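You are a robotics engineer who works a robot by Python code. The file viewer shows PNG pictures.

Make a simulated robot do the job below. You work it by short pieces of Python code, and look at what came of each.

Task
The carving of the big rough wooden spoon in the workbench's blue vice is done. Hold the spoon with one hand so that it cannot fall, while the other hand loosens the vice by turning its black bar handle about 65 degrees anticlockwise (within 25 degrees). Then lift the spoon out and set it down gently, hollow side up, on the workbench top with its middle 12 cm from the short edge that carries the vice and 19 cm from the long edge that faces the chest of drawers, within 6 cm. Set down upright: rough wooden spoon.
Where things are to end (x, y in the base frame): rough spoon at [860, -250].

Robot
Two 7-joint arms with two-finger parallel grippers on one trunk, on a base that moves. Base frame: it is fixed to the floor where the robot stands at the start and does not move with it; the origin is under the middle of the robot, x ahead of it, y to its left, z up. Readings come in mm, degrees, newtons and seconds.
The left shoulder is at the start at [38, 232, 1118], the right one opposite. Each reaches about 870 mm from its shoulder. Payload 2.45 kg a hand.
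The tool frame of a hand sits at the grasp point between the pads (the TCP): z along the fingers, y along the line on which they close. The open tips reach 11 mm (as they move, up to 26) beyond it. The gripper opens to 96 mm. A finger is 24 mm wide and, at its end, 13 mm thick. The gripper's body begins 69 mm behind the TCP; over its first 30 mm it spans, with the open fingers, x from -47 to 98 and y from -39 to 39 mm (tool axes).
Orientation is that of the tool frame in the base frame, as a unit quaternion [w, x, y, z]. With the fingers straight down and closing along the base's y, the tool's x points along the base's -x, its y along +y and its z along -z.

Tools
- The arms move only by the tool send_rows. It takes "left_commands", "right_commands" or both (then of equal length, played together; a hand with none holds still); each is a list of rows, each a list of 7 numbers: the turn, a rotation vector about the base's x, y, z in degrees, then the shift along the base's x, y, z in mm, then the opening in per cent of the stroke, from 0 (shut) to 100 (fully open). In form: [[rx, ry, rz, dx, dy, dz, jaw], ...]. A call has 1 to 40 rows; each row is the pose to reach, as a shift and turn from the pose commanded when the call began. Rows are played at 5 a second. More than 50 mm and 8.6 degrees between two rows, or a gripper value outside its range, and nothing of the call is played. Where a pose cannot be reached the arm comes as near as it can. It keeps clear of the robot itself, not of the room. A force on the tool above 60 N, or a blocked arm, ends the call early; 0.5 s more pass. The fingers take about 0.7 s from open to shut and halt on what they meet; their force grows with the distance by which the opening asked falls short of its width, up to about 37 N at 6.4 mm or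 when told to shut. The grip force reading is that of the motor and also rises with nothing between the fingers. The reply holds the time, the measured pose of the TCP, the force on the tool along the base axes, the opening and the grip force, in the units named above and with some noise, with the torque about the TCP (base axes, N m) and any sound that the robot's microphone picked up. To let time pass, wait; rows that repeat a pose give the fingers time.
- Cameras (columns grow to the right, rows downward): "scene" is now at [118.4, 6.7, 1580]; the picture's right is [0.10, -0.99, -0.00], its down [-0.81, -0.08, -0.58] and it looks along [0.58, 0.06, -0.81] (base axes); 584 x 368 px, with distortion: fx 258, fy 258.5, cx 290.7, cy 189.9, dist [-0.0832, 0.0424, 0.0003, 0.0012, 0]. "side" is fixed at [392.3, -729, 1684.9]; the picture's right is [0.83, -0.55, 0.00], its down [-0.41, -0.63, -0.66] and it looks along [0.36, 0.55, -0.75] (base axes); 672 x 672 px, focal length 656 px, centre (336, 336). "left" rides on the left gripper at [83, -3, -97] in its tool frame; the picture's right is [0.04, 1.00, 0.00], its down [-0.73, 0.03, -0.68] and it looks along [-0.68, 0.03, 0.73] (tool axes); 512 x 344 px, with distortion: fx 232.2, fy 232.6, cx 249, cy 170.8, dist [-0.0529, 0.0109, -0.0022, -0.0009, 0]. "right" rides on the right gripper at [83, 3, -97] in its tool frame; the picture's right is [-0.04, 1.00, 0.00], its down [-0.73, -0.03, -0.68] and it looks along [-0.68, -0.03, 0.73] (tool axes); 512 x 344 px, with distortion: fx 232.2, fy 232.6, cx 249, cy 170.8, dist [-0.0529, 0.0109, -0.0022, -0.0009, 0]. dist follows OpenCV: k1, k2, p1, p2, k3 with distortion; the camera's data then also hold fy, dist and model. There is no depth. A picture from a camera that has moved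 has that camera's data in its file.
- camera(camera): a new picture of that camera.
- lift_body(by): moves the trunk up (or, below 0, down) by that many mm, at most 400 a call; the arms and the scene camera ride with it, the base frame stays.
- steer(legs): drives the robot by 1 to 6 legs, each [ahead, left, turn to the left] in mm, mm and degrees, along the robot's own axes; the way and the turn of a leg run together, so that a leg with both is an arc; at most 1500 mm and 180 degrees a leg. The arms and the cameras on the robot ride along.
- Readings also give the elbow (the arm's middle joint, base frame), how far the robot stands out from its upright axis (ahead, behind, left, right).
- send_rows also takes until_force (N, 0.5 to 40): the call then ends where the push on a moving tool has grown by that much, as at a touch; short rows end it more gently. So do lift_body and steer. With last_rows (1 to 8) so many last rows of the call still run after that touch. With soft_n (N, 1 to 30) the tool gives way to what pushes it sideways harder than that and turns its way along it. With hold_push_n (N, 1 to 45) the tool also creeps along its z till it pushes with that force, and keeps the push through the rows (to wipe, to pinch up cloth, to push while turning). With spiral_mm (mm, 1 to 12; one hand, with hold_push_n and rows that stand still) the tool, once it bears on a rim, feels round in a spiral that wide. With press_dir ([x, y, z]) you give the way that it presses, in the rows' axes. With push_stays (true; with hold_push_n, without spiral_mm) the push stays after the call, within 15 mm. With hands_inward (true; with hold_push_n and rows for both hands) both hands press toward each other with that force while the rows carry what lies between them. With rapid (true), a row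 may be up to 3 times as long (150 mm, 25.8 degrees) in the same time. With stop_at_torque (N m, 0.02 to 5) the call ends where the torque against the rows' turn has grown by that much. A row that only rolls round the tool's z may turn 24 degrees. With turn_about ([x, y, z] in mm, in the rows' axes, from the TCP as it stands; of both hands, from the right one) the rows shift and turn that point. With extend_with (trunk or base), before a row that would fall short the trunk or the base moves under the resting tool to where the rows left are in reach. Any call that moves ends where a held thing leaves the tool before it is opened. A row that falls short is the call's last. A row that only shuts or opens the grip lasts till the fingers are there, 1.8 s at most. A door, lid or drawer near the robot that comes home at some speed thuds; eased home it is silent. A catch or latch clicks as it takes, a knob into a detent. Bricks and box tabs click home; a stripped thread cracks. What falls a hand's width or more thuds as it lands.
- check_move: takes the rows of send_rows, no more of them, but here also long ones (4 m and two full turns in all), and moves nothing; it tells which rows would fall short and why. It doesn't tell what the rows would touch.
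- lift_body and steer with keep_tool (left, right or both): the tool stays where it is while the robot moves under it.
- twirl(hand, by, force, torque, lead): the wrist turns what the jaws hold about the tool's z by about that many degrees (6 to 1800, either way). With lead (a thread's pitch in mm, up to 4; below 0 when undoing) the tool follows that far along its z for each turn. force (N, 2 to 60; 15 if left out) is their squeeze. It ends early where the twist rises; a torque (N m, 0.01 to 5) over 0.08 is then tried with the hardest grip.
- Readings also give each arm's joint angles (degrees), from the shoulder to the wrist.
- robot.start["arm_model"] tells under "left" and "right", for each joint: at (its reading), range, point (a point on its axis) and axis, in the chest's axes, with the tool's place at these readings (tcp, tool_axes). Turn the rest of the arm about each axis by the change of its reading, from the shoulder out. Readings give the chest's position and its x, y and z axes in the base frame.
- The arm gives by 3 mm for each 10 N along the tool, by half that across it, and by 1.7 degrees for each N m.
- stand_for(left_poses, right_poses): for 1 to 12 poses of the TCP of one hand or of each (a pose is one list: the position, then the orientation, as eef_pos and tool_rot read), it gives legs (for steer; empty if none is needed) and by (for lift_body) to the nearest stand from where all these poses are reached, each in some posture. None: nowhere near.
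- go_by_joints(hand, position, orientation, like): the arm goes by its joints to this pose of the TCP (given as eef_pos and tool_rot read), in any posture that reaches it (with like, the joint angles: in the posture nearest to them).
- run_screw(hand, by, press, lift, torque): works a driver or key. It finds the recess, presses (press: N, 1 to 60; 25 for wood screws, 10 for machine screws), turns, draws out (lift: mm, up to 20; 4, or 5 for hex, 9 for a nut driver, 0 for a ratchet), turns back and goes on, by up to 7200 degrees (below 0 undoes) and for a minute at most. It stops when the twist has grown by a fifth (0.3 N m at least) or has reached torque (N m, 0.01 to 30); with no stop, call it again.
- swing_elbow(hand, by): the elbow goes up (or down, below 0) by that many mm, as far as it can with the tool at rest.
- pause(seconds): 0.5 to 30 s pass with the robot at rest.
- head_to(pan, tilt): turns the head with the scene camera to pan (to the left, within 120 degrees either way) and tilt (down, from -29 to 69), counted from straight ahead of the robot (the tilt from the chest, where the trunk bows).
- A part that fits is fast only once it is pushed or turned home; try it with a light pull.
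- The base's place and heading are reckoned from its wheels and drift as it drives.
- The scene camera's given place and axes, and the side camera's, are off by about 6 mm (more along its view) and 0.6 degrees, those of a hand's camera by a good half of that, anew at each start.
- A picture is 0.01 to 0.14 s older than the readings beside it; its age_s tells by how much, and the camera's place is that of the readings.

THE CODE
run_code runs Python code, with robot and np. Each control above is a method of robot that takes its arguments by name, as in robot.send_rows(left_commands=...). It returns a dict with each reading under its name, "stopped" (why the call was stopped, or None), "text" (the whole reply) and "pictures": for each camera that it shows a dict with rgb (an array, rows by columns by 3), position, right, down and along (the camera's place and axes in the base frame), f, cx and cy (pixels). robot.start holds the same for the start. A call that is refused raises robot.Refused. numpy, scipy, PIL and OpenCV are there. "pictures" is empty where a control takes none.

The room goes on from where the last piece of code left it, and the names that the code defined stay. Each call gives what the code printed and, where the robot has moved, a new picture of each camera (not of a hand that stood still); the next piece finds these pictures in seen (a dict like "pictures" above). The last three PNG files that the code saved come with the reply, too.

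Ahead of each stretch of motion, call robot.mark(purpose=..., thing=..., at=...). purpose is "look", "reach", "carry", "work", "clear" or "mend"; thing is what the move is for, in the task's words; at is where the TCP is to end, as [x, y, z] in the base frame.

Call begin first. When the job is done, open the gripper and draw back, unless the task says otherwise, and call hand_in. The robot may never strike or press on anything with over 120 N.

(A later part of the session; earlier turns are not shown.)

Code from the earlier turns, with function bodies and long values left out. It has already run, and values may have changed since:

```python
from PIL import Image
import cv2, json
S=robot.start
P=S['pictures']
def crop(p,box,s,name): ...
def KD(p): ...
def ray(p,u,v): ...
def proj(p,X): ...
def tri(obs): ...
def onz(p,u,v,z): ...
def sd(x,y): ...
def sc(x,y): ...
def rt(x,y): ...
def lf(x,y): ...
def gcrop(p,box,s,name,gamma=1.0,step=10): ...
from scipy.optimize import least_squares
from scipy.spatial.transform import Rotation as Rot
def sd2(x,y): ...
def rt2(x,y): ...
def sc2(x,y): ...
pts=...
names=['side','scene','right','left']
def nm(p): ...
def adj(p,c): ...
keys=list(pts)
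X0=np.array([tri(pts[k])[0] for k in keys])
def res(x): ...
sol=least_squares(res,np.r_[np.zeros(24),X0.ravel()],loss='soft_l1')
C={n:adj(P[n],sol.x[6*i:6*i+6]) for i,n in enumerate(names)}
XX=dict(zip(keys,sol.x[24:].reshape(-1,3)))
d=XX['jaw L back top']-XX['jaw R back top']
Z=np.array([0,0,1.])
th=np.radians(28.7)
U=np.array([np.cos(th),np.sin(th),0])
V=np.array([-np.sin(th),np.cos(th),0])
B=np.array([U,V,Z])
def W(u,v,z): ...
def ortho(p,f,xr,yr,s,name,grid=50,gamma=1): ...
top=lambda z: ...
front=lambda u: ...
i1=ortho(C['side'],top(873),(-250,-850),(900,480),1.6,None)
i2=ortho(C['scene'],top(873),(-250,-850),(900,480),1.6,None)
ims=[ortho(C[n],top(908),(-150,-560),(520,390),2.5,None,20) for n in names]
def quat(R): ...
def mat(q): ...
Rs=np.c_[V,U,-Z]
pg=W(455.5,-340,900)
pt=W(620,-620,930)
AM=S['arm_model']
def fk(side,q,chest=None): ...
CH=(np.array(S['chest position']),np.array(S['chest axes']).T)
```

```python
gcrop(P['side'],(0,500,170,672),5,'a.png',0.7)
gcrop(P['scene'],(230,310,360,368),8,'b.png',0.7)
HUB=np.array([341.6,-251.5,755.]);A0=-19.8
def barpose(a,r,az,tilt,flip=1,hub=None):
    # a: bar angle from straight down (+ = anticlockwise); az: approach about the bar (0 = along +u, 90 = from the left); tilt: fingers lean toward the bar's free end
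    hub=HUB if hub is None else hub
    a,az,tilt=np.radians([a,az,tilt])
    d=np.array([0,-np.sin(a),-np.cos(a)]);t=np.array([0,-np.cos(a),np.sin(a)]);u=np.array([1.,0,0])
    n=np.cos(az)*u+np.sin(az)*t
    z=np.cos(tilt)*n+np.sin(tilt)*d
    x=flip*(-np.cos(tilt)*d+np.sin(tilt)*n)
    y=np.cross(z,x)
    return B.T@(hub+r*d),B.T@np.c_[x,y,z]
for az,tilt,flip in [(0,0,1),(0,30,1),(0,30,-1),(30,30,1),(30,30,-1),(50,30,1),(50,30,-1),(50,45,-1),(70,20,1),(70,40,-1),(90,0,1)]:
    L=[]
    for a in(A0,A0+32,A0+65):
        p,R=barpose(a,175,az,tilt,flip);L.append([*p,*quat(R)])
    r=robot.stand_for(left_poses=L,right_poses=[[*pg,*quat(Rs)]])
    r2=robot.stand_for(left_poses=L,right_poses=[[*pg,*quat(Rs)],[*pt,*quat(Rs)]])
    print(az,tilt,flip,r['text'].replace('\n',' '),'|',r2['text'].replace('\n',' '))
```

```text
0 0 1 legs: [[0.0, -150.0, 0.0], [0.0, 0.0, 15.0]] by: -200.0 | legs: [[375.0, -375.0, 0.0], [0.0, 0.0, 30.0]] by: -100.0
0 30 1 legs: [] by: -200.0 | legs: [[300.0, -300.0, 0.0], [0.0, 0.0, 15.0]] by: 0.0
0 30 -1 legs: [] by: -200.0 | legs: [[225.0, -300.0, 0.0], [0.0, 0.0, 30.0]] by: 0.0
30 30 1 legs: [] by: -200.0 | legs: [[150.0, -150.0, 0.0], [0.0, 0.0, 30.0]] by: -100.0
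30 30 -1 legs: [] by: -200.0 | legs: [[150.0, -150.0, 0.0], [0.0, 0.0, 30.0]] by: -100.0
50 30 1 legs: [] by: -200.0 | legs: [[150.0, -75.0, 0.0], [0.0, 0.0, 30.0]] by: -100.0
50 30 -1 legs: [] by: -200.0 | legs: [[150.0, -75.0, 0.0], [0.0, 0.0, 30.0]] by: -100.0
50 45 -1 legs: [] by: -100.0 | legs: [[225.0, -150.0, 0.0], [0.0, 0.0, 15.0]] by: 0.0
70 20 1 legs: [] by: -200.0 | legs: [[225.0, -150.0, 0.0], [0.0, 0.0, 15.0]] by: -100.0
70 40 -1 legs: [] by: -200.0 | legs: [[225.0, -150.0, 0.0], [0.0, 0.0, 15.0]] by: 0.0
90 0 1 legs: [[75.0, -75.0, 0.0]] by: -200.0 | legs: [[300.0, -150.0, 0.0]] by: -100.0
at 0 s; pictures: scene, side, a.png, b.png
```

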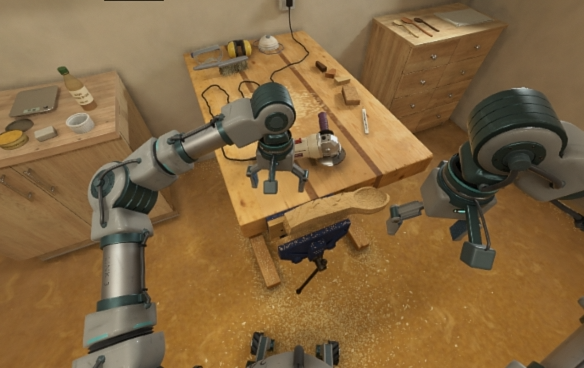

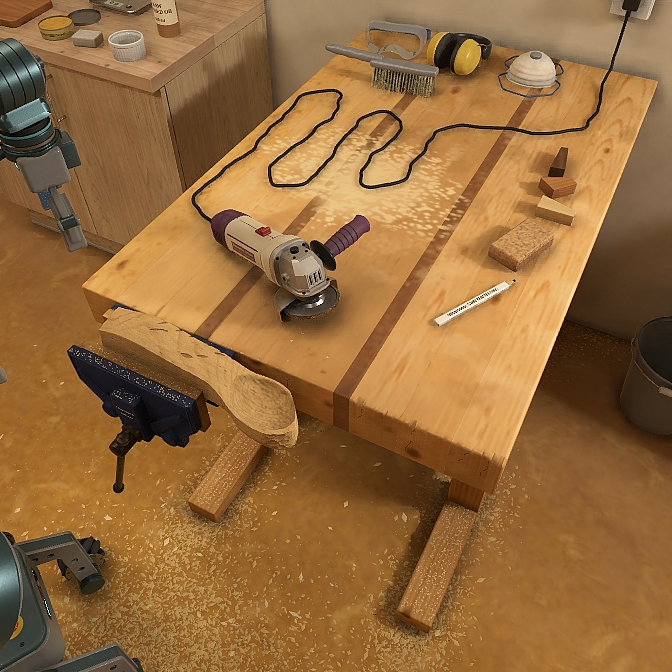

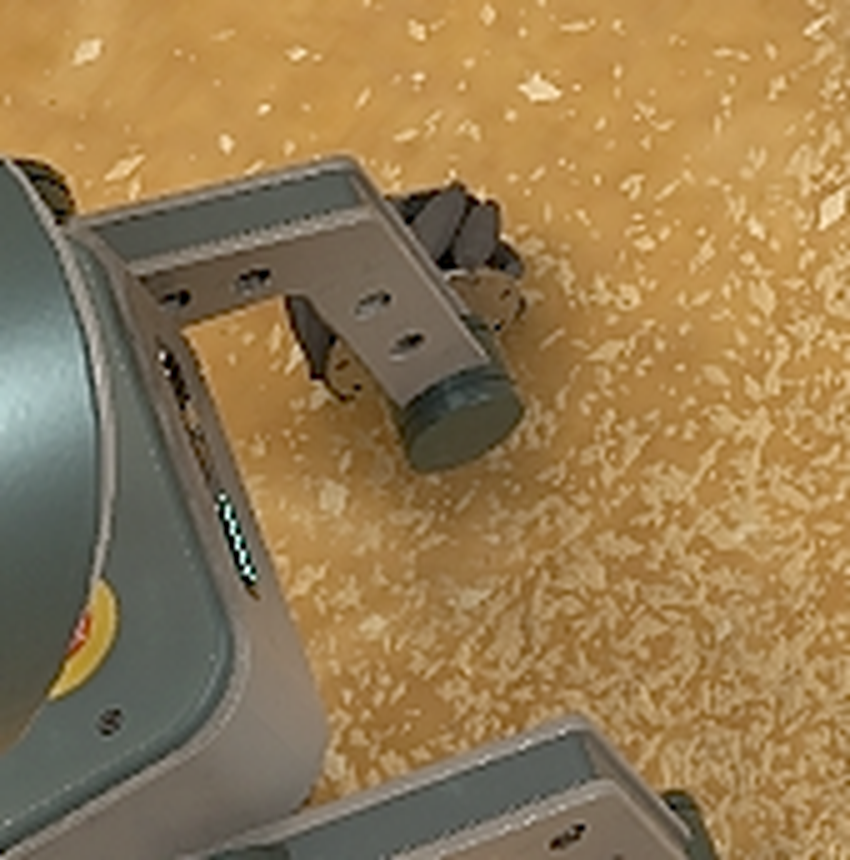

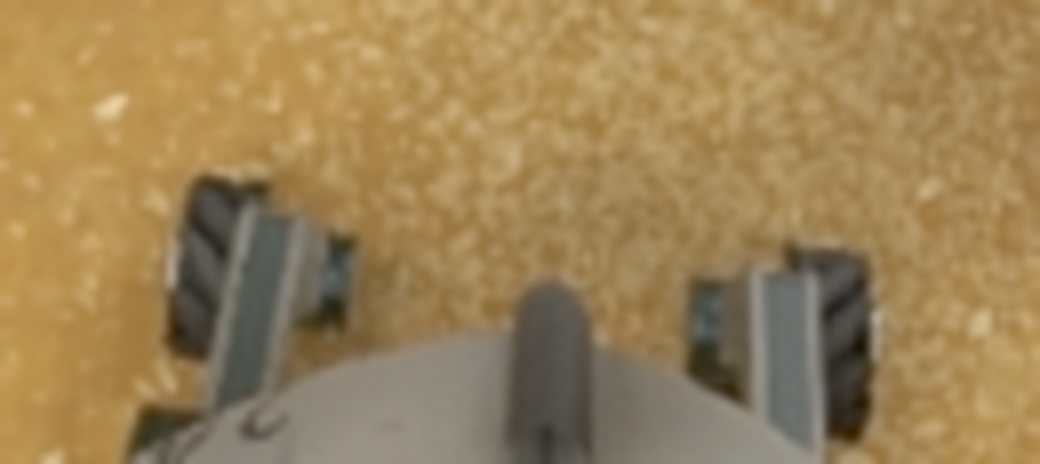

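```python
def ik(side,p,R,q0,chest,w=0.02):
    rg=np.array(AM[side]['range']);q0=np.clip(np.array(q0,float),rg[:,0]+.6,rg[:,1]-.6);mid=rg.mean(1);h=(rg[:,1]-rg[:,0])/2
    def f(q):
        a,Ra,_=fk(side,q,chest)
        return np.r_[a-p,3*np.degrees(Rot.from_matrix(Ra@R.T).as_rotvec()),w*(q-q0),0.5*((q-mid)/h)**6]
    s=least_squares(f,q0,bounds=(rg[:,0]+.5,rg[:,1]-.5),max_nfev=40)
    return s.x,np.linalg.norm(s.fun[:6])
def lerp(p0,R0,p1,R1,t):
    return p0+(p1-p0)*t,Rot.from_rotvec(Rot.from_matrix(R1@R0.T).as_rotvec()*t).as_matrix()@R0
def sim(side,q,poses,chest,n=5,show=True):
    for p1,R1 in poses:
        p0,R0,_=fk(side,q,chest);em=0
        for t in np.linspace(0,1,n+1)[1:]:
            q,e=ik(side,*lerp(p0,R0,p1,R1,t),q,chest);em=max(em,e)
        ps=fk(side,q,chest)[2]
        if show: print('   ',q.round(),round(em,1),'elb',(B@ps[3]).round(),'wr',(B@ps[5]).round(),'wr base',ps[5].round())
    return q
np.set_printoptions(suppress=True,linewidth=200)
for dz in(-150,-200):
  ch=(CH[0]+[0,0,dz],CH[1])
  for az,tilt in[(15,30),(30,30),(30,40)]:
    print(dz,az,tilt)
    p,R=barpose(A0,175,az,tilt,-1);pre=p-70*R[:,2]
    q=sim('left',S['left_joint angles'],[(pre-[0,0,dz],R)],CH,8)
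    sim('left',q,[(pre,R),(p,R)]+[barpose(A0+a,175,az,tilt,-1) for a in(22,44,65)],ch,2)
```

```text
-150 15 30
    [  91.  -20. -129.  109.   56. -111.  141.] 0.0 elb [ 352.  -87. 1076.] wr [ 110. -181.  892.] wr base [ 183. -106.  892.]
    [  90.  -19. -129.  109.   55. -112.  141.] 0.0 elb [354. -85. 922.] wr [ 110. -181.  742.] wr base [ 183. -106.  742.]
    [  88.  -13. -133.  104.   46. -105.  135.] 0.0 elb [381. -59. 905.] wr [ 169. -184.  703.] wr base [236. -80. 703.]
    [  81.  -13. -130.   96.   28. -103.  144.] 0.0 elb [375. -52. 867.] wr [ 169. -208.  682.] wr base [ 248. -101.  682.]
    [  74.  -12. -124.   88.    9. -100.  151.] 0.0 elb [363. -45. 832.] wr [ 169. -239.  671.] wr base [ 263. -128.  671.]
    [  67.  -12. -116.   81.  -11.  -96.  158.] 0.0 elb [347. -40. 802.] wr [ 169. -270.  672.] wr base [ 278. -156.  672.]
-150 30 30
    [  91.  -11. -129.  122.   41. -108.  132.] 0.0 elb [ 394.  -50. 1078.] wr [ 134. -126.  911.] wr base [178. -46. 911.]
    [  92.  -11. -129.  122.   42. -107.  133.] 0.0 elb [392. -52. 932.] wr [ 134. -126.  761.] wr base [178. -46. 761.]
    [  89.   -6. -133.  113.   34.  -98.  127.] 0.0 elb [411. -28. 912.] wr [ 187. -143.  718.] wr base [232. -36. 718.]
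    [  81.   -6. -132.  104.   13.  -97.  136.] 0.0 elb [402. -21. 865.] wr [ 187. -165.  680.] wr base [243. -55. 680.]
    [  73.   -6. -127.   93.   -6.  -94.  144.] 0.0 elb [384. -17. 823.] wr [ 187. -199.  653.] wr base [259. -85. 653.]
    [  66.   -8. -120.   82.  -25.  -91.  154.] 0.0 elb [360. -19. 792.] wr [ 187. -239.  641.] wr base [ 279. -120.  641.]
-150 30 40
    [  94.   -6. -122.  121.   50. -101.  126.] 0.0 elb [ 411.  -32. 1094.] wr [ 158. -153.  944.] wr base [212. -58. 944.]
    [  95.   -7. -123.  121.   50. -100.  126.] 0.0 elb [410. -35. 948.] wr [ 158. -153.  794.] wr base [212. -58. 794.]
    [  90.   -3. -128.  112.   43.  -93.  121.] 0.0 elb [422. -15. 921.] wr [ 205. -163.  742.] wr base [258. -44. 742.]
    [  83.   -2. -127.  106.   21.  -89.  132.] 0.0 elb [416.  -8. 880.] wr [ 205. -174.  710.] wr base [263. -54. 710.]
    [  76.   -3. -124.   98.    0.  -86.  142.] 0.0 elb [404.  -5. 842.] wr [ 205. -197.  684.] wr base [274. -74. 684.]
    [  70.   -4. -118.   90.  -19.  -83.  152.] 0.0 elb [385.  -4. 809.] wr [ 205. -226.  669.] wr base [ 288. -100.  669.]
-200 15 30
    [ 100.  -20. -125.  115.   63. -110.  143.] 0.0 elb [ 351.  -91. 1130.] wr [ 110. -181.  942.] wr base [ 183. -106.  942.]
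    [ 100.  -20. -125.  115.   63. -110.  142.] 0.0 elb [352. -90. 927.] wr [ 110. -181.  742.] wr base [ 183. -106.  742.]
    [  97.  -14. -131.  110.   54. -104.  137.] 0.0 elb [381. -66. 909.] wr [ 169. -184.  703.] wr base [236. -80. 703.]
    [  90.  -14. -129.  103.   36. -103.  147.] 0.0 elb [380. -63. 871.] wr [ 169. -208.  682.] wr base [ 248. -101.  682.]
    [  83.  -13. -124.   95.   17. -102.  154.] 0.0 elb [374. -58. 833.] wr [ 169. -239.  671.] wr base [ 263. -128.  671.]
    [  76.  -13. -116.   88.   -3. -100.  159.] 0.0 elb [364. -52. 797.] wr [ 169. -270.  672.] wr base [ 278. -156.  672.]
-200 30 30
    [ 100.  -11. -124.  127.   49. -107.  134.] 0.0 elb [ 393.  -54. 1132.] wr [ 134. -126.  961.] wr base [178. -46. 961.]
    [ 102.  -12. -125.  127.   51. -105.  135.] 0.0 elb [389. -58. 939.] wr [ 134. -126.  761.] wr base [178. -46. 761.]
    [  99.   -7. -131.  119.   42.  -97.  130.] 0.0 elb [409. -36. 918.] wr [ 187. -143.  718.] wr base [232. -36. 718.]
    [  90.   -7. -131.  111.   21.  -98.  139.] 0.0 elb [407. -34. 869.] wr [ 187. -165.  680.] wr base [243. -55. 680.]
    [  82.   -7. -127.  101.    1.  -97.  146.] 0.0 elb [396. -31. 824.] wr [ 187. -199.  653.] wr base [259. -85. 653.]
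    [  74.   -9. -120.   91.  -18.  -95.  153.] 0.0 elb [379. -31. 785.] wr [ 187. -239.  641.] wr base [ 279. -120.  641.]
-200 30 40
    [ 102.   -6. -118.  125.   58. -100.  126.] 0.0 elb [ 411.  -32. 1144.] wr [ 158. -153.  994.] wr base [212. -58. 994.]
    [ 103.   -7. -119.  125.   58.  -99.  127.] 0.0 elb [408. -35. 952.] wr [ 158. -153.  794.] wr base [212. -58. 794.]
    [  99.   -3. -126.  118.   50.  -92.  123.] 0.0 elb [423. -19. 924.] wr [ 205. -163.  742.] wr base [258. -44. 742.]
    [  92.   -3. -126.  112.   29.  -90.  134.] 0.0 elb [422. -17. 882.] wr [ 205. -174.  710.] wr base [263. -54. 710.]
    [  85.   -3. -123.  105.    8.  -88.  143.] 0.0 elb [415. -15. 840.] wr [ 205. -197.  684.] wr base [274. -74. 684.]
    [  78.   -4. -118.   97.  -12.  -87.  151.] 0.0 elb [402. -14. 803.] wr [ 205. -226.  669.] wr base [ 288. -100.  669.]
at 0 s; pictures: none, as the robot has not moved
```

```python
CMD={s:(np.array(S[s+'_eef_pos'],float),mat(S[s+'_tool_rot'])) for s in('left','right')}
def rows(side,path):
    p0,R0=CMD[side]
    return [[*map(float,np.degrees(Rot.from_matrix(R@R0.T).as_rotvec())),*map(float,p-p0),float(j)] for p,R,j in path]
def ease(n,a=0.25):
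    t=(np.arange(n)+.5)/n;v=np.minimum(1,np.minimum(t,1-t)/a);v=np.sin(v*np.pi/2);return np.cumsum(v)/v.sum()
def bez(ps,t):
    ps=[np.array(p,float) for p in ps]
    while len(ps)>1: ps=[a+(b-a)*t for a,b in zip(ps,ps[1:])]
    return ps[0]
def mk(ps,R0,R1,j0,j1,n):
    tt=np.linspace(0,1,200);X=np.array([bez(ps,t) for t in tt]);L=np.r_[0,np.cumsum(np.linalg.norm(np.diff(X,axis=0),axis=1))]+tt*1e-6
    out=[]
    for s in ease(n):
        t=np.interp(s*L[-1],L,tt);out.append((bez(ps,t),lerp(ps[0],R0,ps[0],R1,s)[1],j0+(j1-j0)*s))
    return out
def steps(r):
    r=np.array([[0]*7]+r);return np.linalg.norm(np.diff(r[:,3:6],axis=0),axis=1).max().round(1),np.linalg.norm(np.diff(r[:,:3],axis=0),axis=1).max().round(1)
for az,tilt in[(0,25),(-15,25),(-15,35),(-25,25)]:
    p,R=barpose(A0,175,az,tilt,-1);pre=p-70*R[:,2]
    path=mk([CMD['right'][0],W(215,-370,880),pre],CMD['right'][1],R,100,60,18)+[(p,R,60)]+[(*barpose(A0+a,175,az,tilt,-1),0) for a in np.linspace(0,65,10)]
    r=rows('right',path);print(az,tilt,steps(r[:18]));print(robot.check_move(right_commands=r)['text'])
    sim('right',S['right_joint angles'],[x[:2] for x in path[5::4]+path[-1:]],CH,3)
pl=mk([CMD['left'][0],W(455.5,-320,1080),W(455.5,-340,985)],CMD['left'][1],Rs,100,88,18)
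print(robot.check_move(left_commands=rows('left',pl+[(W(455.5,-340,898),Rs,80)]))['text'])
sim('left',S['left_joint angles'],[x[:2] for x in pl[5::4]]+[(W(455.5,-340,898),Rs)],CH,3)
```

```text
0 25 (np.float64(41.9), np.float64(4.6))
right hand would fall short: row 7, 8, 9, 10, 11, 12, 13, 14, 15, 16, 17, 18, 19, 20, 21, 22, 23, 24, 25, 26, 27, 28, 29 (row 7: joint 4 at its end (1 is at the shoulder); short by 32.0 mm and 4.0 degrees; another posture of the arm reaches the last pose; with extend_with the robot looks for a place from which the rows are in reach)
    [ 110.   65.  -83.  143.  -84.   84. -104.] 0.0 elb [ -76. -564. 1166.] wr [ 143. -339. 1216.] wr base [ 288. -229. 1216.]
    [  70.   68.  -86.  143. -133.   58. -107.] 29.7 elb [ -99. -560. 1052.] wr [ 135. -347. 1020.] wr base [ 286. -240. 1020.]
    [ -19.   23.  -22.  128. -163.   41. -164.] 0.1 elb [-228. -281.  813.] wr [  90. -273.  819.] wr base [ 210. -196.  819.]
    [ -16.   19.  -32.  105. -163.   11. -171.] 0.0 elb [-209. -264.  802.] wr [  91. -232.  700.] wr base [ 191. -160.  700.]
    [  -0.   21.  -39.   90. -163.    8. -171.] 22.0 elb [-134. -310.  789.] wr [ 157. -271.  667.] wr base [ 268. -162.  667.]
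    [  13.   36.  -49.   92. -163.   12. -171.] 66.0 elb [-115. -414.  833.] wr [ 172. -365.  705.] wr base [ 326. -237.  705.]
    [  28.   48.  -62.   99. -163.   24. -171.] 96.6 elb [ -93. -484.  893.] wr [ 192. -408.  773.] wr base [ 364. -266.  773.]
-15 25 (np.float64(42.0), np.float64(5.2))
right hand would fall short: row 7, 8, 9, 10, 11, 12, 13, 14, 15, 16, 17, 18, 19, 20, 21, 22, 23, 24, 25, 26, 27, 28, 29 (row 7: joint 4 at its end (1 is at the shoulder); short by 30.0 mm and 4.0 degrees; another posture of the arm reaches the last pose; with extend_with the robot looks for a place from which the rows are in reach)
    [ 108.   68.  -82.  143.  -83.   81. -111.] 0.0 elb [ -90. -565. 1159.] wr [ 139. -351. 1214.] wr base [ 290. -241. 1214.]
    [  69.   73.  -88.  143. -132.   46. -117.] 23.4 elb [-132. -559. 1062.] wr [ 117. -367. 1010.] wr base [ 279. -266. 1010.]
    [  -0.   49.  -45.  123. -163.   22. -143.] 0.0 elb [-196. -437.  875.] wr [  92. -321.  803.] wr base [ 235. -238.  803.]
    [   3.   37.  -53.   98. -158.   -5. -161.] 0.0 elb [-163. -391.  829.] wr [ 100. -293.  678.] wr base [ 228. -209.  678.]
    [   9.   28.  -52.   88. -162.    2. -170.] 0.0 elb [-113. -366.  806.] wr [ 161. -292.  663.] wr base [ 281. -179.  663.]
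    [  23.   41.  -62.   92. -163.   12. -171.] 38.0 elb [ -92. -450.  859.] wr [ 180. -372.  713.] wr base [ 337. -240.  713.]
    [  41.   50.  -78.  100. -163.   26. -171.] 65.0 elb [ -64. -507.  923.] wr [ 202. -403.  783.] wr base [ 371. -257.  783.]
-15 35 (np.float64(41.3), np.float64(4.7))
right hand would fall short: row 7, 8, 9, 10, 11, 12, 13, 14, 15, 16, 17, 18, 24, 25, 26, 27, 28, 29 (row 7: joint 4 at its end (1 is at the shoulder); short by 4.0 mm and 1.0 degrees; another posture of the arm reaches the last pose; with extend_with the robot looks for a place from which the rows are in reach)
    [ 109.   66.  -82.  141.  -80.   83. -112.] 0.0 elb [ -81. -564. 1162.] wr [ 149. -353. 1220.] wr base [ 300. -238. 1220.]
    [  78.   71.  -92.  143. -125.   52. -118.] 13.8 elb [-113. -563. 1075.] wr [ 130. -363. 1030.] wr base [ 288. -256. 1030.]
    [  21.   56.  -64.  125. -163.   30. -129.] 0.0 elb [-145. -494.  916.] wr [ 114. -328.  835.] wr base [ 258. -233.  835.]
    [  10.   41.  -59.  105. -159.   10. -152.] 0.0 elb [-142. -424.  846.] wr [ 123. -301.  720.] wr base [ 252. -205.  720.]
    [  13.   31.  -55.   93. -163.   17. -165.] 0.0 elb [-101. -385.  814.] wr [ 178. -290.  695.] wr base [ 296. -169.  695.]
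    [  24.   40.  -62.   96. -163.   28. -171.] 34.0 elb [ -83. -448.  857.] wr [ 197. -353.  739.] wr base [ 342. -215.  739.]
    [  42.   47.  -77.  102. -163.   42. -171.] 60.7 elb [ -50. -501.  916.] wr [ 218. -376.  799.] wr base [ 372. -225.  799.]
-25 25 (np.float64(42.0), np.float64(5.7))
right hand would fall short: row 7, 8, 9, 10, 11, 12, 13, 14, 15, 16, 17, 18, 19, 20, 25, 26, 27, 28, 29 (row 7: joint 4 at its end (1 is at the shoulder); short by 26.0 mm and 4.0 degrees; another posture of the arm reaches the last pose; with extend_with the robot looks for a place from which the rows are in reach)
    [ 107.   69.  -81.  142.  -82.   79. -115.] 0.0 elb [ -99. -565. 1154.] wr [ 137. -359. 1212.] wr base [ 292. -249. 1212.]
    [  71.   76.  -91.  143. -132.   40. -122.] 17.1 elb [-144. -558. 1071.] wr [ 108. -375. 1006.] wr base [ 275. -277. 1006.]
    [  16.   57.  -62.  118. -163.   10. -137.] 0.0 elb [-161. -488.  914.] wr [ 100. -353.  792.] wr base [ 257. -262.  792.]
    [  19.   43.  -72.   92. -156.  -17. -156.] 0.0 elb [-114. -443.  855.] wr [ 114. -332.  664.] wr base [ 260. -236.  664.]
    [  23.   35.  -71.   84. -157.   -7. -166.] 0.0 elb [ -73. -423.  837.] wr [ 172. -322.  660.] wr base [ 306. -200.  660.]
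    [  30.   43.  -72.   92. -163.   10. -171.] 19.7 elb [ -73. -470.  878.] wr [ 185. -378.  717.] wr base [ 344. -243.  717.]
    [  49.   50.  -88.  100. -163.   26. -171.] 43.9 elb [ -45. -518.  943.] wr [ 206. -402.  786.] wr base [ 374. -254.  786.]
every row is in reach
    [ 113.   15.  -85.   80.  105. -102.   49.] 0.0 elb [ 457.   82. 1223.] wr [ 453. -227. 1298.] wr base [ 507.   18. 1298.]
    [112.   6. -90.  68. 105. -98.  28.] 0.0 elb [ 435.   30. 1220.] wr [ 454. -284. 1271.] wr base [ 535.  -31. 1271.]
    [109.  -2. -94.  57. 104. -94.   8.] 0.0 elb [ 416.  -12. 1198.] wr [ 455. -327. 1226.] wr base [ 556.  -68. 1226.]
    [106.  -4. -96.  55. 103. -91.  -3.] 0.0 elb [ 411.  -25. 1180.] wr [ 455. -340. 1192.] wr base [ 563.  -79. 1192.]
    [  99.   -4. -100.   57.   99.  -83.   -1.] 0.0 elb [ 417.  -25. 1136.] wr [ 455. -340. 1105.] wr base [ 563.  -79. 1105.]
at 0 s; pictures: scene, side
```

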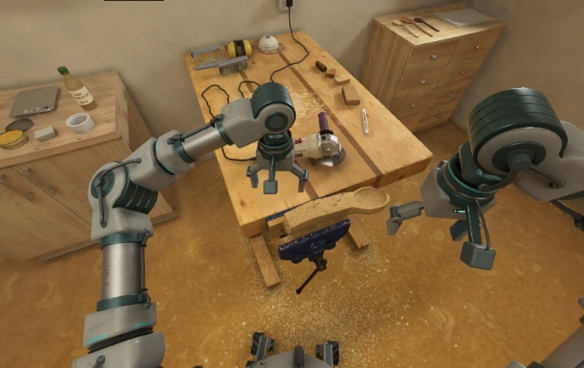

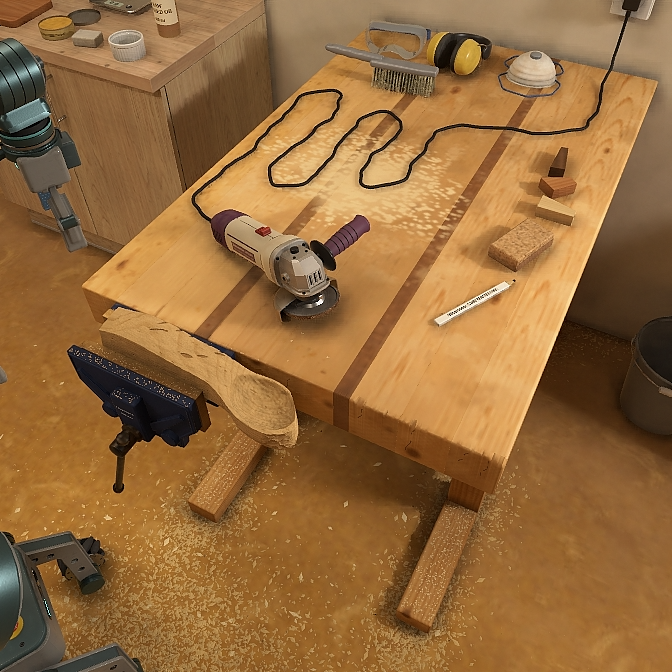

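```python
def swingroll(R0,R1,sign=None):
    z0,z1=R0[:,2],R1[:,2];ax=np.cross(z0,z1);an=np.arctan2(np.linalg.norm(ax),z0@z1);rv=ax/np.linalg.norm(ax)*an
    M=(Rot.from_rotvec(rv).as_matrix()@R0).T@R1;ro=np.arctan2(M[1,0],M[0,0])
    if sign and np.sign(ro)!=sign: ro+=sign*2*np.pi
    return rv,ro
def rpath(pre,R,ctrl,n=26,j1=60):
    p0,R0=CMD['right'];rv,ro=swingroll(R0,R,1)
    w0=p0-206*R0[:,2];w1=pre-206*R[:,2]
    wp=mk([w0]+ctrl+[w1],R0,R0,100,j1,n);out=[]
    for (w,_,j),s in zip(wp,ease(n)):
        Ri=Rot.from_rotvec(rv*s**2.2).as_matrix()@R0@Rot.from_rotvec([0,0,ro*(1-(1-s)**1.25)]).as_matrix()
        out.append((w+206*Ri[:,2],Ri,j))
    return out,np.degrees(ro)
for az,tilt in[(0,0),(0,15),(-15,0),(-15,15),(-30,10),(15,15)]:
    p,R=barpose(A0,180,az,tilt,1);pre=p-65*R[:,2]
    path,ro=rpath(pre,R,[W(240,-400,1150),W(190,-400,800)],30)
    path2=path+[(p,R,60)]+[(*barpose(A0+a,180,az,tilt,1),0) for a in np.linspace(0,65,9)]
    r=rows('right',path2);print(az,tilt,round(ro),steps(r[:30]));print(robot.check_move(right_commands=r)['text'])
    sim('right',S['right_joint angles'],[x[:2] for x in path2[7::4]],CH,3)
print(np.array([B@x[0] for x in path]).round())
```

```text
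.] wr [ 213. -364. 1223.] wr base [ 362. -217. 1223.]
    [ 100.   60. -103.  132. -102.   74.  -29.] 0.0 elb [ -41. -565. 1127.] wr [ 207. -371. 1078.] wr base [ 360. -226. 1078.]
    [  76.   57. -104.  127. -137.   58.   10.] 0.0 elb [ -38. -556. 1041.] wr [ 187. -358.  935.] wr base [ 336. -224.  935.]
    [  -5.   22.  -22.  115. -163.   54.  -18.] 0.3 elb [-163. -314.  796.] wr [ 155. -322.  798.] wr base [ 291. -208.  798.]
    [ -15.   12.  -22.   97. -148.   10.  -25.] 0.0 elb [-183. -231.  790.] wr [ 112. -261.  674.] wr base [ 224. -175.  674.]
    [  -7.   19.  -46.   80. -142.  -33.  -10.] 0.0 elb [-166. -276.  789.] wr [  76. -200.  596.] wr base [ 162. -139.  596.]
    [   2.   14.  -52.   71. -137.  -37.  -10.] 0.0 elb [-104. -275.  778.] wr [ 135. -191.  586.] wr base [ 210. -102.  586.]
    [   8.   22.  -52.   67. -140.  -38.  -29.] 0.0 elb [ -98. -332.  792.] wr [ 135. -291.  579.] wr base [ 258. -190.  579.]
    [   9.   32.  -47.   76. -140.  -32.  -54.] 0.0 elb [-120. -388.  818.] wr [ 135. -379.  628.] wr base [ 301. -268.  628.]
0 15 166 (np.float64(33.7), np.float64(9.1))
every row is in reach
    [118.  57. -93. 128. -72.  93. -65.] 0.0 elb [ -37. -555. 1199.] wr [ 213. -363. 1238.] wr base [ 361. -216. 1238.]
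    [ 104.   60. -103.  132.  -96.   76.  -33.] 0.0 elb [ -42. -565. 1141.] wr [ 209. -373. 1104.] wr base [ 362. -226. 1104.]
    [  83.   59. -105.  129. -126.   60.    4.] 0.0 elb [ -39. -561. 1067.] wr [ 193. -366.  970.] wr base [ 345. -228.  970.]
    [  53.   54.  -94.  120. -163.   47.   40.] 0.0 elb [ -57. -530.  964.] wr [ 164. -338.  842.] wr base [ 306. -217.  842.]
    [ -12.   20.  -25.  107. -162.   28.   -3.] 0.1 elb [-188. -280.  796.] wr [ 123. -283.  727.] wr base [ 244. -189.  727.]
    [ -15.   18.  -33.   96. -145.   -4.  -12.] 0.0 elb [-200. -259.  797.] wr [  85. -224.  660.] wr base [ 182. -156.  660.]
    [  -5.   13.  -40.   84. -138.   -9.  -15.] 0.0 elb [-137. -260.  780.] wr [ 142. -209.  636.] wr base [ 225. -115.  636.]
    [  -4.   16.  -31.   82. -143.   -9.  -39.] 0.0 elb [-138. -280.  783.] wr [ 142. -279.  632.] wr base [ 259. -177.  632.]
    [  -5.   18.  -21.   88. -146.   -7.  -66.] 0.0 elb [-148. -292.  787.] wr [ 142. -341.  666.] wr base [ 289. -231.  666.]
-15 0 156 (np.float64(36.2), np.float64(10.2))
every row is in reach
    [116.  58. -93. 129. -74.  92. -68.] 0.0 elb [ -38. -557. 1190.] wr [ 213. -365. 1224.] wr base [ 362. -218. 1224.]
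    [  99.   60. -102.  132. -100.   72.  -37.] 0.0 elb [ -43. -566. 1125.] wr [ 207. -375. 1080.] wr base [ 362. -229. 1080.]
    [  75.   59. -103.  126. -132.   52.   -3.] 0.0 elb [ -44. -557. 1043.] wr [ 189. -370.  936.] wr base [ 344. -233.  936.]
    [  31.   51.  -73.  112. -163.   34.   20.] 0.0 elb [ -99. -495.  908.] wr [ 160. -348.  795.] wr base [ 307. -228.  795.]
    [   2.   32.  -46.   92. -153.   -2.    0.] 0.0 elb [-154. -366.  814.] wr [ 120. -307.  663.] wr base [ 253. -211.  663.]
    [   6.   27.  -63.   72. -147.  -43.    6.] 0.0 elb [-122. -349.  800.] wr [  85. -264.  574.] wr base [ 201. -191.  574.]
    [  15.   20.  -69.   64. -141.  -46.    5.] 0.0 elb [ -64. -334.  792.] wr [ 142. -241.  568.] wr base [ 240. -143.  568.]
    [  20.   31.  -69.   67. -141.  -38.  -17.] 0.0 elb [ -72. -397.  820.] wr [ 142. -343.  591.] wr base [ 289. -233.  591.]
    [  19.   42.  -60.   82. -139.  -22.  -46.] 0.0 elb [-110. -447.  858.] wr [ 142. -417.  666.] wr base [ 325. -297.  666.]
-15 15 151 (np.float64(33.4), np.float64(8.7))
every row is in reach
    [118.  57. -92. 128. -71.  93. -69.] 0.0 elb [ -37. -555. 1198.] wr [ 213. -363. 1239.] wr base [ 362. -216. 1239.]
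    [ 103.   60. -102.  132.  -94.   75.  -40.] 0.0 elb [ -44. -565. 1139.] wr [ 210. -376. 1105.] wr base [ 364. -229. 1105.]
    [  83.   60. -105.  128. -121.   56.   -9.] 0.0 elb [ -44. -562. 1068.] wr [ 195. -375.  972.] wr base [ 351. -235.  972.]
    [  53.   56.  -93.  118. -153.   37.   23.] 0.0 elb [ -64. -534.  971.] wr [ 169. -360.  842.] wr base [ 321. -234.  842.]
    [   8.   41.  -53.  102. -161.   13.   17.] 0.0 elb [-146. -420.  843.] wr [ 131. -326.  719.] wr base [ 271. -223.  719.]
    [   4.   34.  -57.   89. -147.  -18.    7.] 0.0 elb [-151. -379.  819.] wr [  94. -285.  639.] wr base [ 220. -205.  639.]
    [  13.   26.  -64.   79. -141.  -22.    3.] 0.0 elb [ -90. -361.  802.] wr [ 149. -257.  618.] wr base [ 254. -154.  618.]
    [   9.   31.  -51.   82. -142.  -10.  -24.] 0.0 elb [-115. -380.  813.] wr [ 149. -330.  643.] wr base [ 289. -218.  643.]
    [   1.   29.  -29.   93. -151.    6.  -53.] 0.0 elb [-150. -360.  810.] wr [ 149. -378.  702.] wr base [ 312. -260.  702.]
-30 10 137 (np.float64(34.3), np.float64(8.9))
every row is in reach
    [116.  57. -92. 128. -72.  92. -73.] 0.0 elb [ -37. -556. 1193.] wr [ 214. -365. 1234.] wr base [ 362. -217. 1234.]
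    [ 101.   61. -101.  131.  -94.   73.  -48.] 0.0 elb [ -45. -565. 1132.] wr [ 210. -379. 1096.] wr base [ 366. -231. 1096.]
    [  81.   60. -104.  126. -117.   50.  -22.] 0.0 elb [ -46. -561. 1061.] wr [ 197. -383.  959.] wr base [ 357. -241.  959.]
    [  53.   55.  -93.  113. -140.   25.    1.] 0.0 elb [ -62. -532.  967.] wr [ 175. -376.  823.] wr base [ 334. -246.  823.]
    [  32.   45.  -83.   93. -137.   -9.    2.] 0.0 elb [ -79. -476.  884.] wr [ 144. -358.  691.] wr base [ 298. -245.  691.]
    [  30.   36.  -93.   73. -138.  -45.   12.] 0.0 elb [ -55. -436.  848.] wr [ 115. -336.  598.] wr base [ 262. -240.  598.]
    [  33.   26.  -95.   65. -135.  -47.   13.] 0.0 elb [  -7. -401.  832.] wr [ 165. -298.  585.] wr base [ 288. -182.  585.]
    [  37.   38.  -92.   75. -134.  -28.  -11.] 0.0 elb [ -33. -461.  873.] wr [ 165. -382.  637.] wr base [ 329. -256.  637.]
    [  25.   47.  -62.   92. -140.    2.  -41.] 0.0 elb [-105. -475.  885.] wr [ 165. -425.  726.] wr base [ 349. -294.  726.]
15 15 180 (np.float64(34.2), np.float64(359.2))
right hand would fall short: row 20, 21, 22, 23, 24, 25, 26, 27, 28, 29, 30, 31, 32, 33 (row 20: joint 5 at its end (1 is at the shoulder); short by 8.0 mm and 2.0 degrees; another posture of the arm reaches the last pose; with extend_with the robot looks for a place from which the rows are in reach)
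    [118.  57. -94. 128. -72.  93. -61.] 0.0 elb [ -37. -555. 1200.] wr [ 213. -363. 1236.] wr base [ 361. -216. 1236.]
    [ 104.   60. -104.  132.  -97.   77.  -26.] 0.0 elb [ -39. -564. 1142.] wr [ 209. -369. 1100.] wr base [ 361. -224. 1100.]
    [  83.   57. -107.  129. -130.   65.   15.] 0.0 elb [ -30. -560. 1064.] wr [ 193. -355.  966.] wr base [ 340. -219.  966.]
    [  30.   49.  -67.  121. -163.   62.   33.] 4.4 elb [ -94. -488.  898.] wr [ 168. -317.  843.] wr base [ 300. -197.  843.]
    [ -22.  -21.    2.  109. -161.   38.  -43.] 15.1 elb [-125.  -59.  818.] wr [ 126. -237.  736.] wr base [ 224. -147.  736.]
    [ -27.   -7.  -16.  100. -138.    4.  -39.] 0.0 elb [-190. -105.  814.] wr [  93. -162.  681.] wr base [159. -98. 681.]
    [ -16.   -7.  -20.   87. -132.   -2.  -41.] 0.0 elb [-137. -132.  790.] wr [ 149. -160.  653.] wr base [207. -69. 653.]
    [  -8.    3.  -22.   79. -138.  -17.  -53.] 0.0 elb [-127. -203.  777.] wr [ 149. -229.  620.] wr base [ 241. -129.  620.]
    [  -4.   11.  -22.   80. -142.  -26.  -71.] 0.0 elb [-128. -260.  779.] wr [ 149. -305.  629.] wr base [ 277. -196.  629.]
[[ 200. -329. 1201.]
 [ 202. -331. 1191.]
 [ 204. -336. 1175.]
 [ 207. -341. 1153.]
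 [ 210. -347. 1126.]
 [ 214. -353. 1096.]
 [ 218. -359. 1063.]
 [ 222. -364. 1029.]
 [ 226. -368.  996.]
 [ 230. -371.  962.]
 [ 234. -373.  929.]
 [ 239. -374.  896.]
 [ 243. -373.  863.]
 [ 248. -372.  831.]
 [ 252. -369.  800.]
 [ 257. -365.  770.]
 [ 262. -359.  741.]
 [ 266. -351.  714.]
 [ 271. -341.  689.]
 [ 275. -330.  666.]
 [ 279. -316.  646.]
 [ 282. -300.  630.]
 [ 284. -282.  616.]
 [ 286. -262.  607.]
 [ 286. -242.  602.]
 [ 285. -222.  601.]
 [ 284. -205.  602.]
 [ 283. -192.  604.]
 [ 281. -184.  606.]
 [ 281. -181.  607.]]
at 0 s; pictures: scene, side
```

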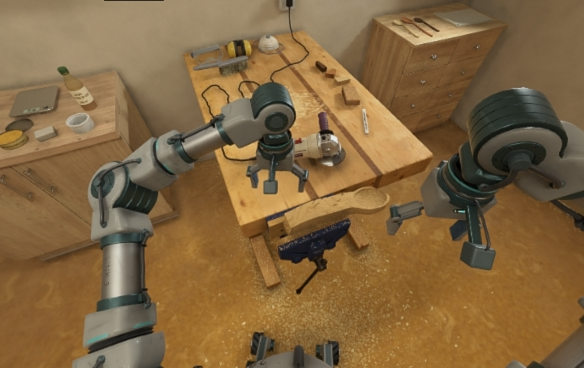

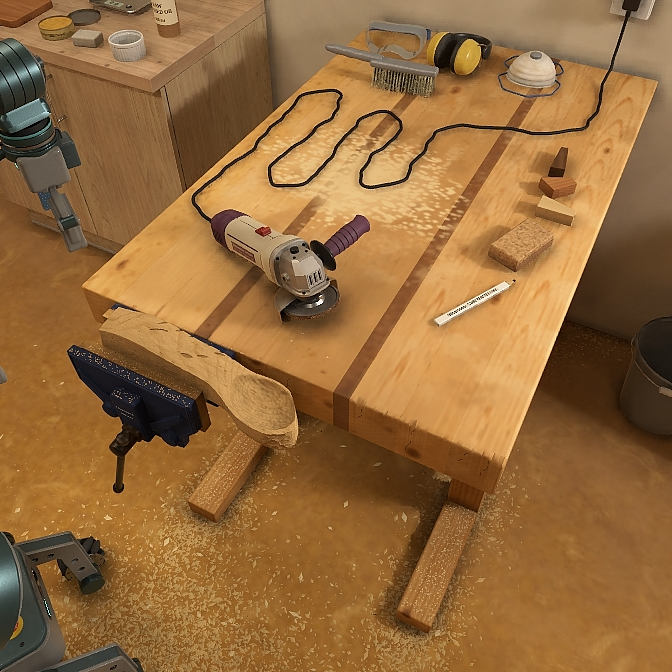

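```python
AZ,TL,RR=-15,0,180
p,R=barpose(A0,RR,AZ,TL,1);pre=p-70*R[:,2]
n=36
pr,ro=rpath(pre,R,[W(235,-410,1150),W(180,-420,800)],n)
pl=mk([CMD['left'][0],W(455.5,-330,1070),W(455.5,-340,975)],CMD['left'][1],Rs,100,88,n)
def box(lo,hi,k=5): return np.array(np.meshgrid(*[np.linspace(a,b,k) for a,b in zip(lo,hi)])).reshape(3,-1).T
HAND=np.vstack([box([-15,-75,-69],[15,75,22]),box([-47,-45,-200],[47,45,-69]),box([47,-25,-140],[115,25,-69])])
def dbox(X,lo,hi): return np.linalg.norm(np.maximum(0,np.maximum(np.array(lo)-X,X-np.array(hi))),axis=1).min()
def dseg(X,a,b):
    a,b=np.array(a,float),np.array(b,float);t=np.clip((X-a)@(b-a)/((b-a)@(b-a)),0,1);return np.linalg.norm(X-a-t[:,None]*(b-a),axis=1).min()
for pp,Rr,j in pr[::2]+pr[-1:]:
    X=(HAND@Rr.T+pp)@B.T
    print((B@pp).round(),'vice/spoon',round(dbox(X,[370,-545,720],[520,-130,1200])),'hub',round(dbox(X,[320,-272,735],[380,-231,790])),'bar',round(dseg(X,[342,-251,755],[342,-175,542])-10))
rl,rr=rows('left',pl),rows('right',pr);print(steps(rl),steps(rr))
print(robot.check_move(left_commands=rl,right_commands=rr)['text'])
```

```text
[ 200. -329. 1202.] vice/spoon 120 hub 397 bar 426
[ 202. -335. 1182.] vice/spoon 113 hub 376 bar 406
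[ 207. -345. 1145.] vice/spoon 99 hub 339 bar 369
[ 213. -356. 1094.] vice/spoon 88 hub 290 bar 321
[ 219. -366. 1036.] vice/spoon 75 hub 235 bar 268
[ 227. -372.  976.] vice/spoon 65 hub 186 bar 219
[ 235. -375.  917.] vice/spoon 58 hub 146 bar 179
[ 244. -374.  859.] vice/spoon 47 hub 115 bar 147
[ 254. -370.  804.] vice/spoon 38 hub 98 bar 122
[ 265. -361.  752.] vice/spoon 31 hub 65 bar 98
[ 276. -349.  704.] vice/spoon 28 hub 28 bar 62
[ 287. -333.  663.] vice/spoon 42 hub 11 bar 37
[ 295. -313.  629.] vice/spoon 48 hub 12 bar 30
[ 301. -289.  603.] vice/spoon 64 hub 23 bar 27
[ 300. -263.  587.] vice/spoon 87 hub 47 bar 23
[ 293. -239.  580.] vice/spoon 117 hub 78 bar 23
[ 283. -219.  579.] vice/spoon 133 hub 105 bar 34
[ 275. -209.  579.] vice/spoon 137 hub 121 bar 38
[ 274. -208.  580.] vice/spoon 137 hub 124 bar 38
(np.float64(8.1), np.float64(2.1)) (np.float64(30.3), np.float64(8.5))
every row is in reach
at 0 s; pictures: scene, side
```

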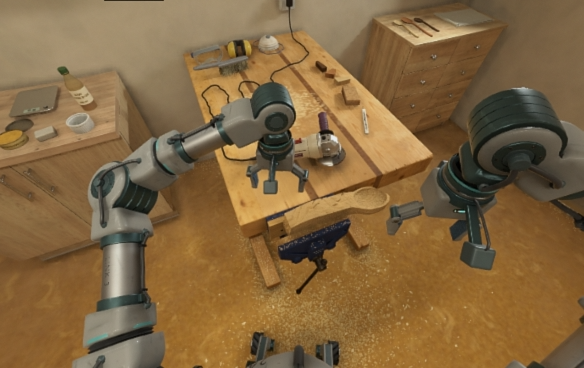

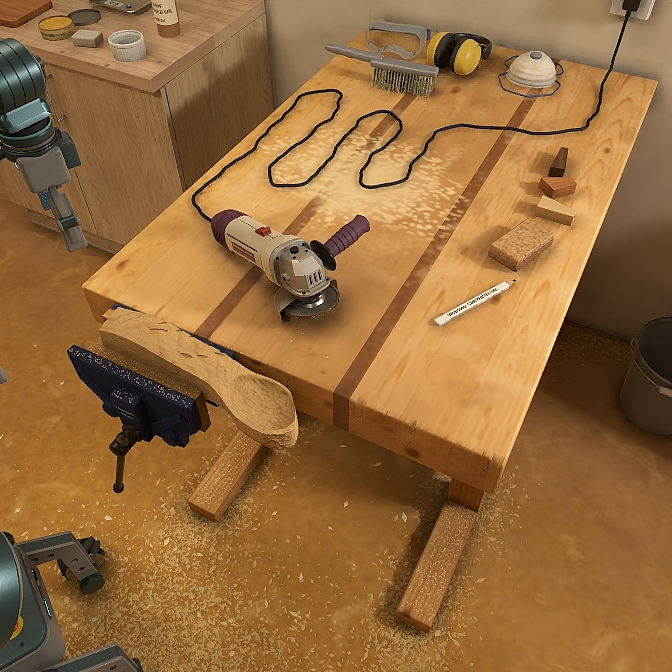

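```python
def clr(path):
    o=[]
    for pp,Rr,j in path:
        X=(HAND@Rr.T+pp)@B.T
        o.append([dbox(X,[370,-545,720],[520,-130,1200]),dbox(X,[320,-272,735],[380,-231,790]),dseg(X,[342,-251,755],[342,-175,542])-10])
    return np.min(o,0).round()
for c in([W(235,-420,1150),W(110,-440,800)],[W(230,-440,1150),W(100,-460,780)],[W(215,-440,1150),W(120,-460,780)]):
    pr,ro=rpath(pre,R,c,n);rr=rows('right',pr)
    print(clr(pr),steps(rr),robot.check_move(left_commands=rl,right_commands=rr)['text'])
    sim('right',S['right_joint angles'],[x[:2] for x in pr[11::4]],CH,3)
```

```text
[57. 42. 35.] (np.float64(30.1), np.float64(8.5)) every row is in reach
    [106.  65. -95. 133. -86.  84. -56.] 0.0 elb [ -70. -566. 1149.] wr [ 194. -389. 1153.] wr base [ 357. -248. 1153.]
    [  90.   67. -102.  133. -109.   66.  -31.] 0.0 elb [ -86. -567. 1098.] wr [ 174. -397. 1033.] wr base [ 344. -264. 1033.]
    [  69.   66. -102.  127. -138.   46.   -1.] 0.0 elb [ -91. -558. 1039.] wr [ 150. -391.  914.] wr base [ 319. -271.  914.]
    [  26.   57.  -69.  115. -163.   30.   18.] 0.0 elb [-136. -503.  926.] wr [ 123. -370.  797.] wr base [ 285. -265.  797.]
    [  -1.   38.  -44.   98. -155.    3.    1.] 0.0 elb [-179. -387.  832.] wr [  97. -330.  684.] wr base [ 244. -243.  684.]
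    [   5.   31.  -59.   79. -146.  -34.    4.] 0.0 elb [-140. -363.  809.] wr [  80. -281.  595.] wr base [ 205. -209.  595.]
    [   9.   27.  -68.   69. -143.  -50.    5.] 0.0 elb [-114. -352.  800.] wr [  74. -258.  561.] wr base [ 189. -190.  561.]
[61. 52. 38.] (np.float64(30.4), np.float64(8.5)) every row is in reach
    [106.  66. -95. 132. -86.  84. -59.] 0.0 elb [ -81. -566. 1147.] wr [ 191. -401. 1153.] wr base [ 360. -260. 1153.]
    [  91.   70. -102.  132. -108.   65.  -35.] 0.0 elb [ -99. -566. 1100.] wr [ 170. -411. 1032.] wr base [ 347. -279. 1032.]
    [  70.   67. -102.  126. -136.   43.   -4.] 0.0 elb [-101. -559. 1044.] wr [ 145. -406.  911.] wr base [ 322. -287.  911.]
    [  28.   59.  -72.  114. -163.   27.   20.] 0.0 elb [-136. -510.  936.] wr [ 119. -384.  793.] wr base [ 288. -280.  793.]
    [  -0.   39.  -45.   97. -154.    1.    2.] 0.0 elb [-177. -396.  837.] wr [  94. -340.  680.] wr base [ 246. -253.  680.]
    [   5.   31.  -60.   78. -146.  -35.    4.] 0.0 elb [-140. -365.  810.] wr [  79. -285.  593.] wr base [ 206. -212.  593.]
    [   9.   27.  -68.   69. -143.  -50.    5.] 0.0 elb [-114. -352.  800.] wr [  74. -258.  561.] wr base [ 189. -190.  561.]
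[57. 46. 35.] (np.float64(30.3), np.float64(8.5)) every row is in reach
    [106.  67. -95. 133. -86.  84. -59.] 0.0 elb [ -84. -566. 1146.] wr [ 188. -401. 1153.] wr base [ 357. -261. 1153.]
    [  91.   70. -102.  132. -108.   65.  -35.] 0.0 elb [ -99. -566. 1100.] wr [ 170. -411. 1032.] wr base [ 347. -279. 1032.]
    [  70.   67. -102.  125. -135.   44.   -4.] 0.0 elb [ -98. -559. 1043.] wr [ 148. -406.  911.] wr base [ 325. -285.  911.]
    [  30.   58.  -73.  113. -163.   27.   21.] 0.0 elb [-130. -511.  935.] wr [ 124. -383.  792.] wr base [ 293. -277.  792.]
    [   1.   38.  -45.   96. -154.    1.    2.] 0.0 elb [-172. -395.  835.] wr [ 100. -340.  680.] wr base [ 251. -250.  680.]
    [   5.   31.  -60.   78. -146.  -34.    4.] 0.0 elb [-138. -365.  809.] wr [  81. -284.  593.] wr base [ 208. -211.  593.]
    [   9.   27.  -68.   69. -143.  -50.    5.] 0.0 elb [-114. -352.  800.] wr [  74. -258.  561.] wr base [ 189. -190.  561.]
at 0 s; pictures: scene, side
```

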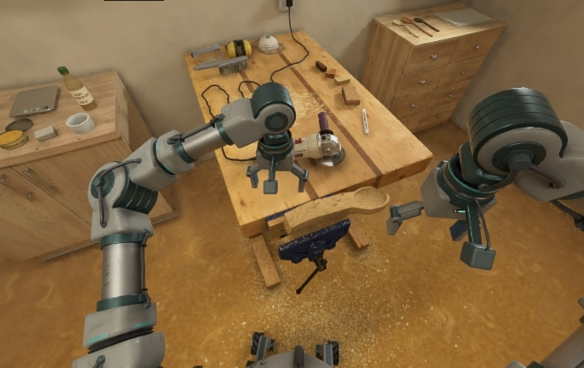

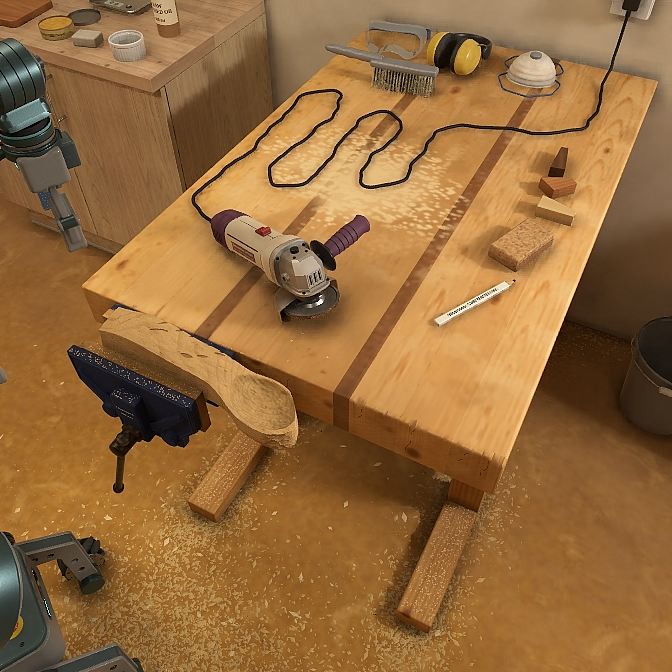

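```python
pr,ro=rpath(pre,R,[W(230,-440,1150),W(100,-460,780)],n)
def go(left=None,right=None,**kw):
    a={}
    if left: a['left_commands']=rows('left',left)
    if right: a['right_commands']=rows('right',right)
    r=robot.send_rows(**a,**kw)
    for s,pa in(('left',left),('right',right)):
        if pa:
            CMD[s]=(pa[-1][0].copy(),pa[-1][1].copy()) if not r['stopped'] else (np.array(r[s+'_eef_pos'],float),mat(r[s+'_tool_rot']))
    print(r['text'])
    for s in('left','right'):
        print(s,'bench pos',(B@r[s+'_eef_pos']).round(1),'cmd',(B@CMD[s][0]).round(1),'rot err',np.degrees(B@Rot.from_matrix(mat(r[s+'_tool_rot'])@CMD[s][1].T).as_rotvec()).round(1),'F',(B@r[s+'_contact_force']).round(1),'T',(B@r[s+'_wrist_torque']).round(2))
    return r
robot.mark(purpose='reach',thing='rough wooden spoon',at=[float(x) for x in W(455.5,-340,899)])
r1=go(pl,pr)
```

```text
clock: 8.7
left_eef_pos: [560.7, -78.4, 976.2]
left_tool_rot: [-0.004, 0.51, 0.86, 0.0]
left_contact_force: [0.1, 0.2, -0.3]
left_wrist_torque: [0.0, 0.02, 0.01]
left_finger_gap: 84.1
left_finger_force: 0.1
left_joint angles: [101.3, -3.3, -87.6, 57.1, 94.2, -95.2, -0.7]
left_elbow: [376.7, 184.9, 1158.0]
right_eef_pos: [339.4, -49.4, 580.3]
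right_tool_rot: [-0.378, 0.663, 0.138, 0.631]
right_contact_force: [-1.0, 0.5, -0.8]
right_wrist_torque: [-0.01, -0.03, -0.02]
right_finger_gap: 56.3
right_finger_force: 0.1
right_joint angles: [7.6, 27.4, -67.4, 71.1, -142.8, -49.0, 4.2]
right_elbow: [66.7, -367.3, 800.9]
left joints allow a turn about the tool's z of: [170.0, -170.0]
right joints allow a turn about the tool's z of: [180.0, -180.0]
trunk travel left (down, up): [-286.0, 280.0]
robot x, y, heading: [1.0, 1.6, -0.0]
stands out: [620.0, 311.0, 290.0, 447.0]
chest position: [23.0, -1.5, 1117.8]
chest axes: [[0.9958, 0.0001, -0.0913], [0.0, 1.0, 0.0015], [0.0913, -0.0015, 0.9958]]
head pan, tilt: [6.0, 54.2]
left bench pos [ 454.2 -338.   976.2] cmd [ 455.5 -340.   975. ] rot err [ 0.4  0.2 -0. ] F [ 0.2  0.1 -0.3] T [0.01 0.02 0.01]
right bench pos [ 274.  -206.3  580.3] cmd [ 274.  -207.6  579.5] rot err [-0.1  0.3 -0.2] F [-0.6  0.9 -0.8] T [-0.02 -0.02 -0.02]
at 9 s; pictures: scene, right, left, side
```

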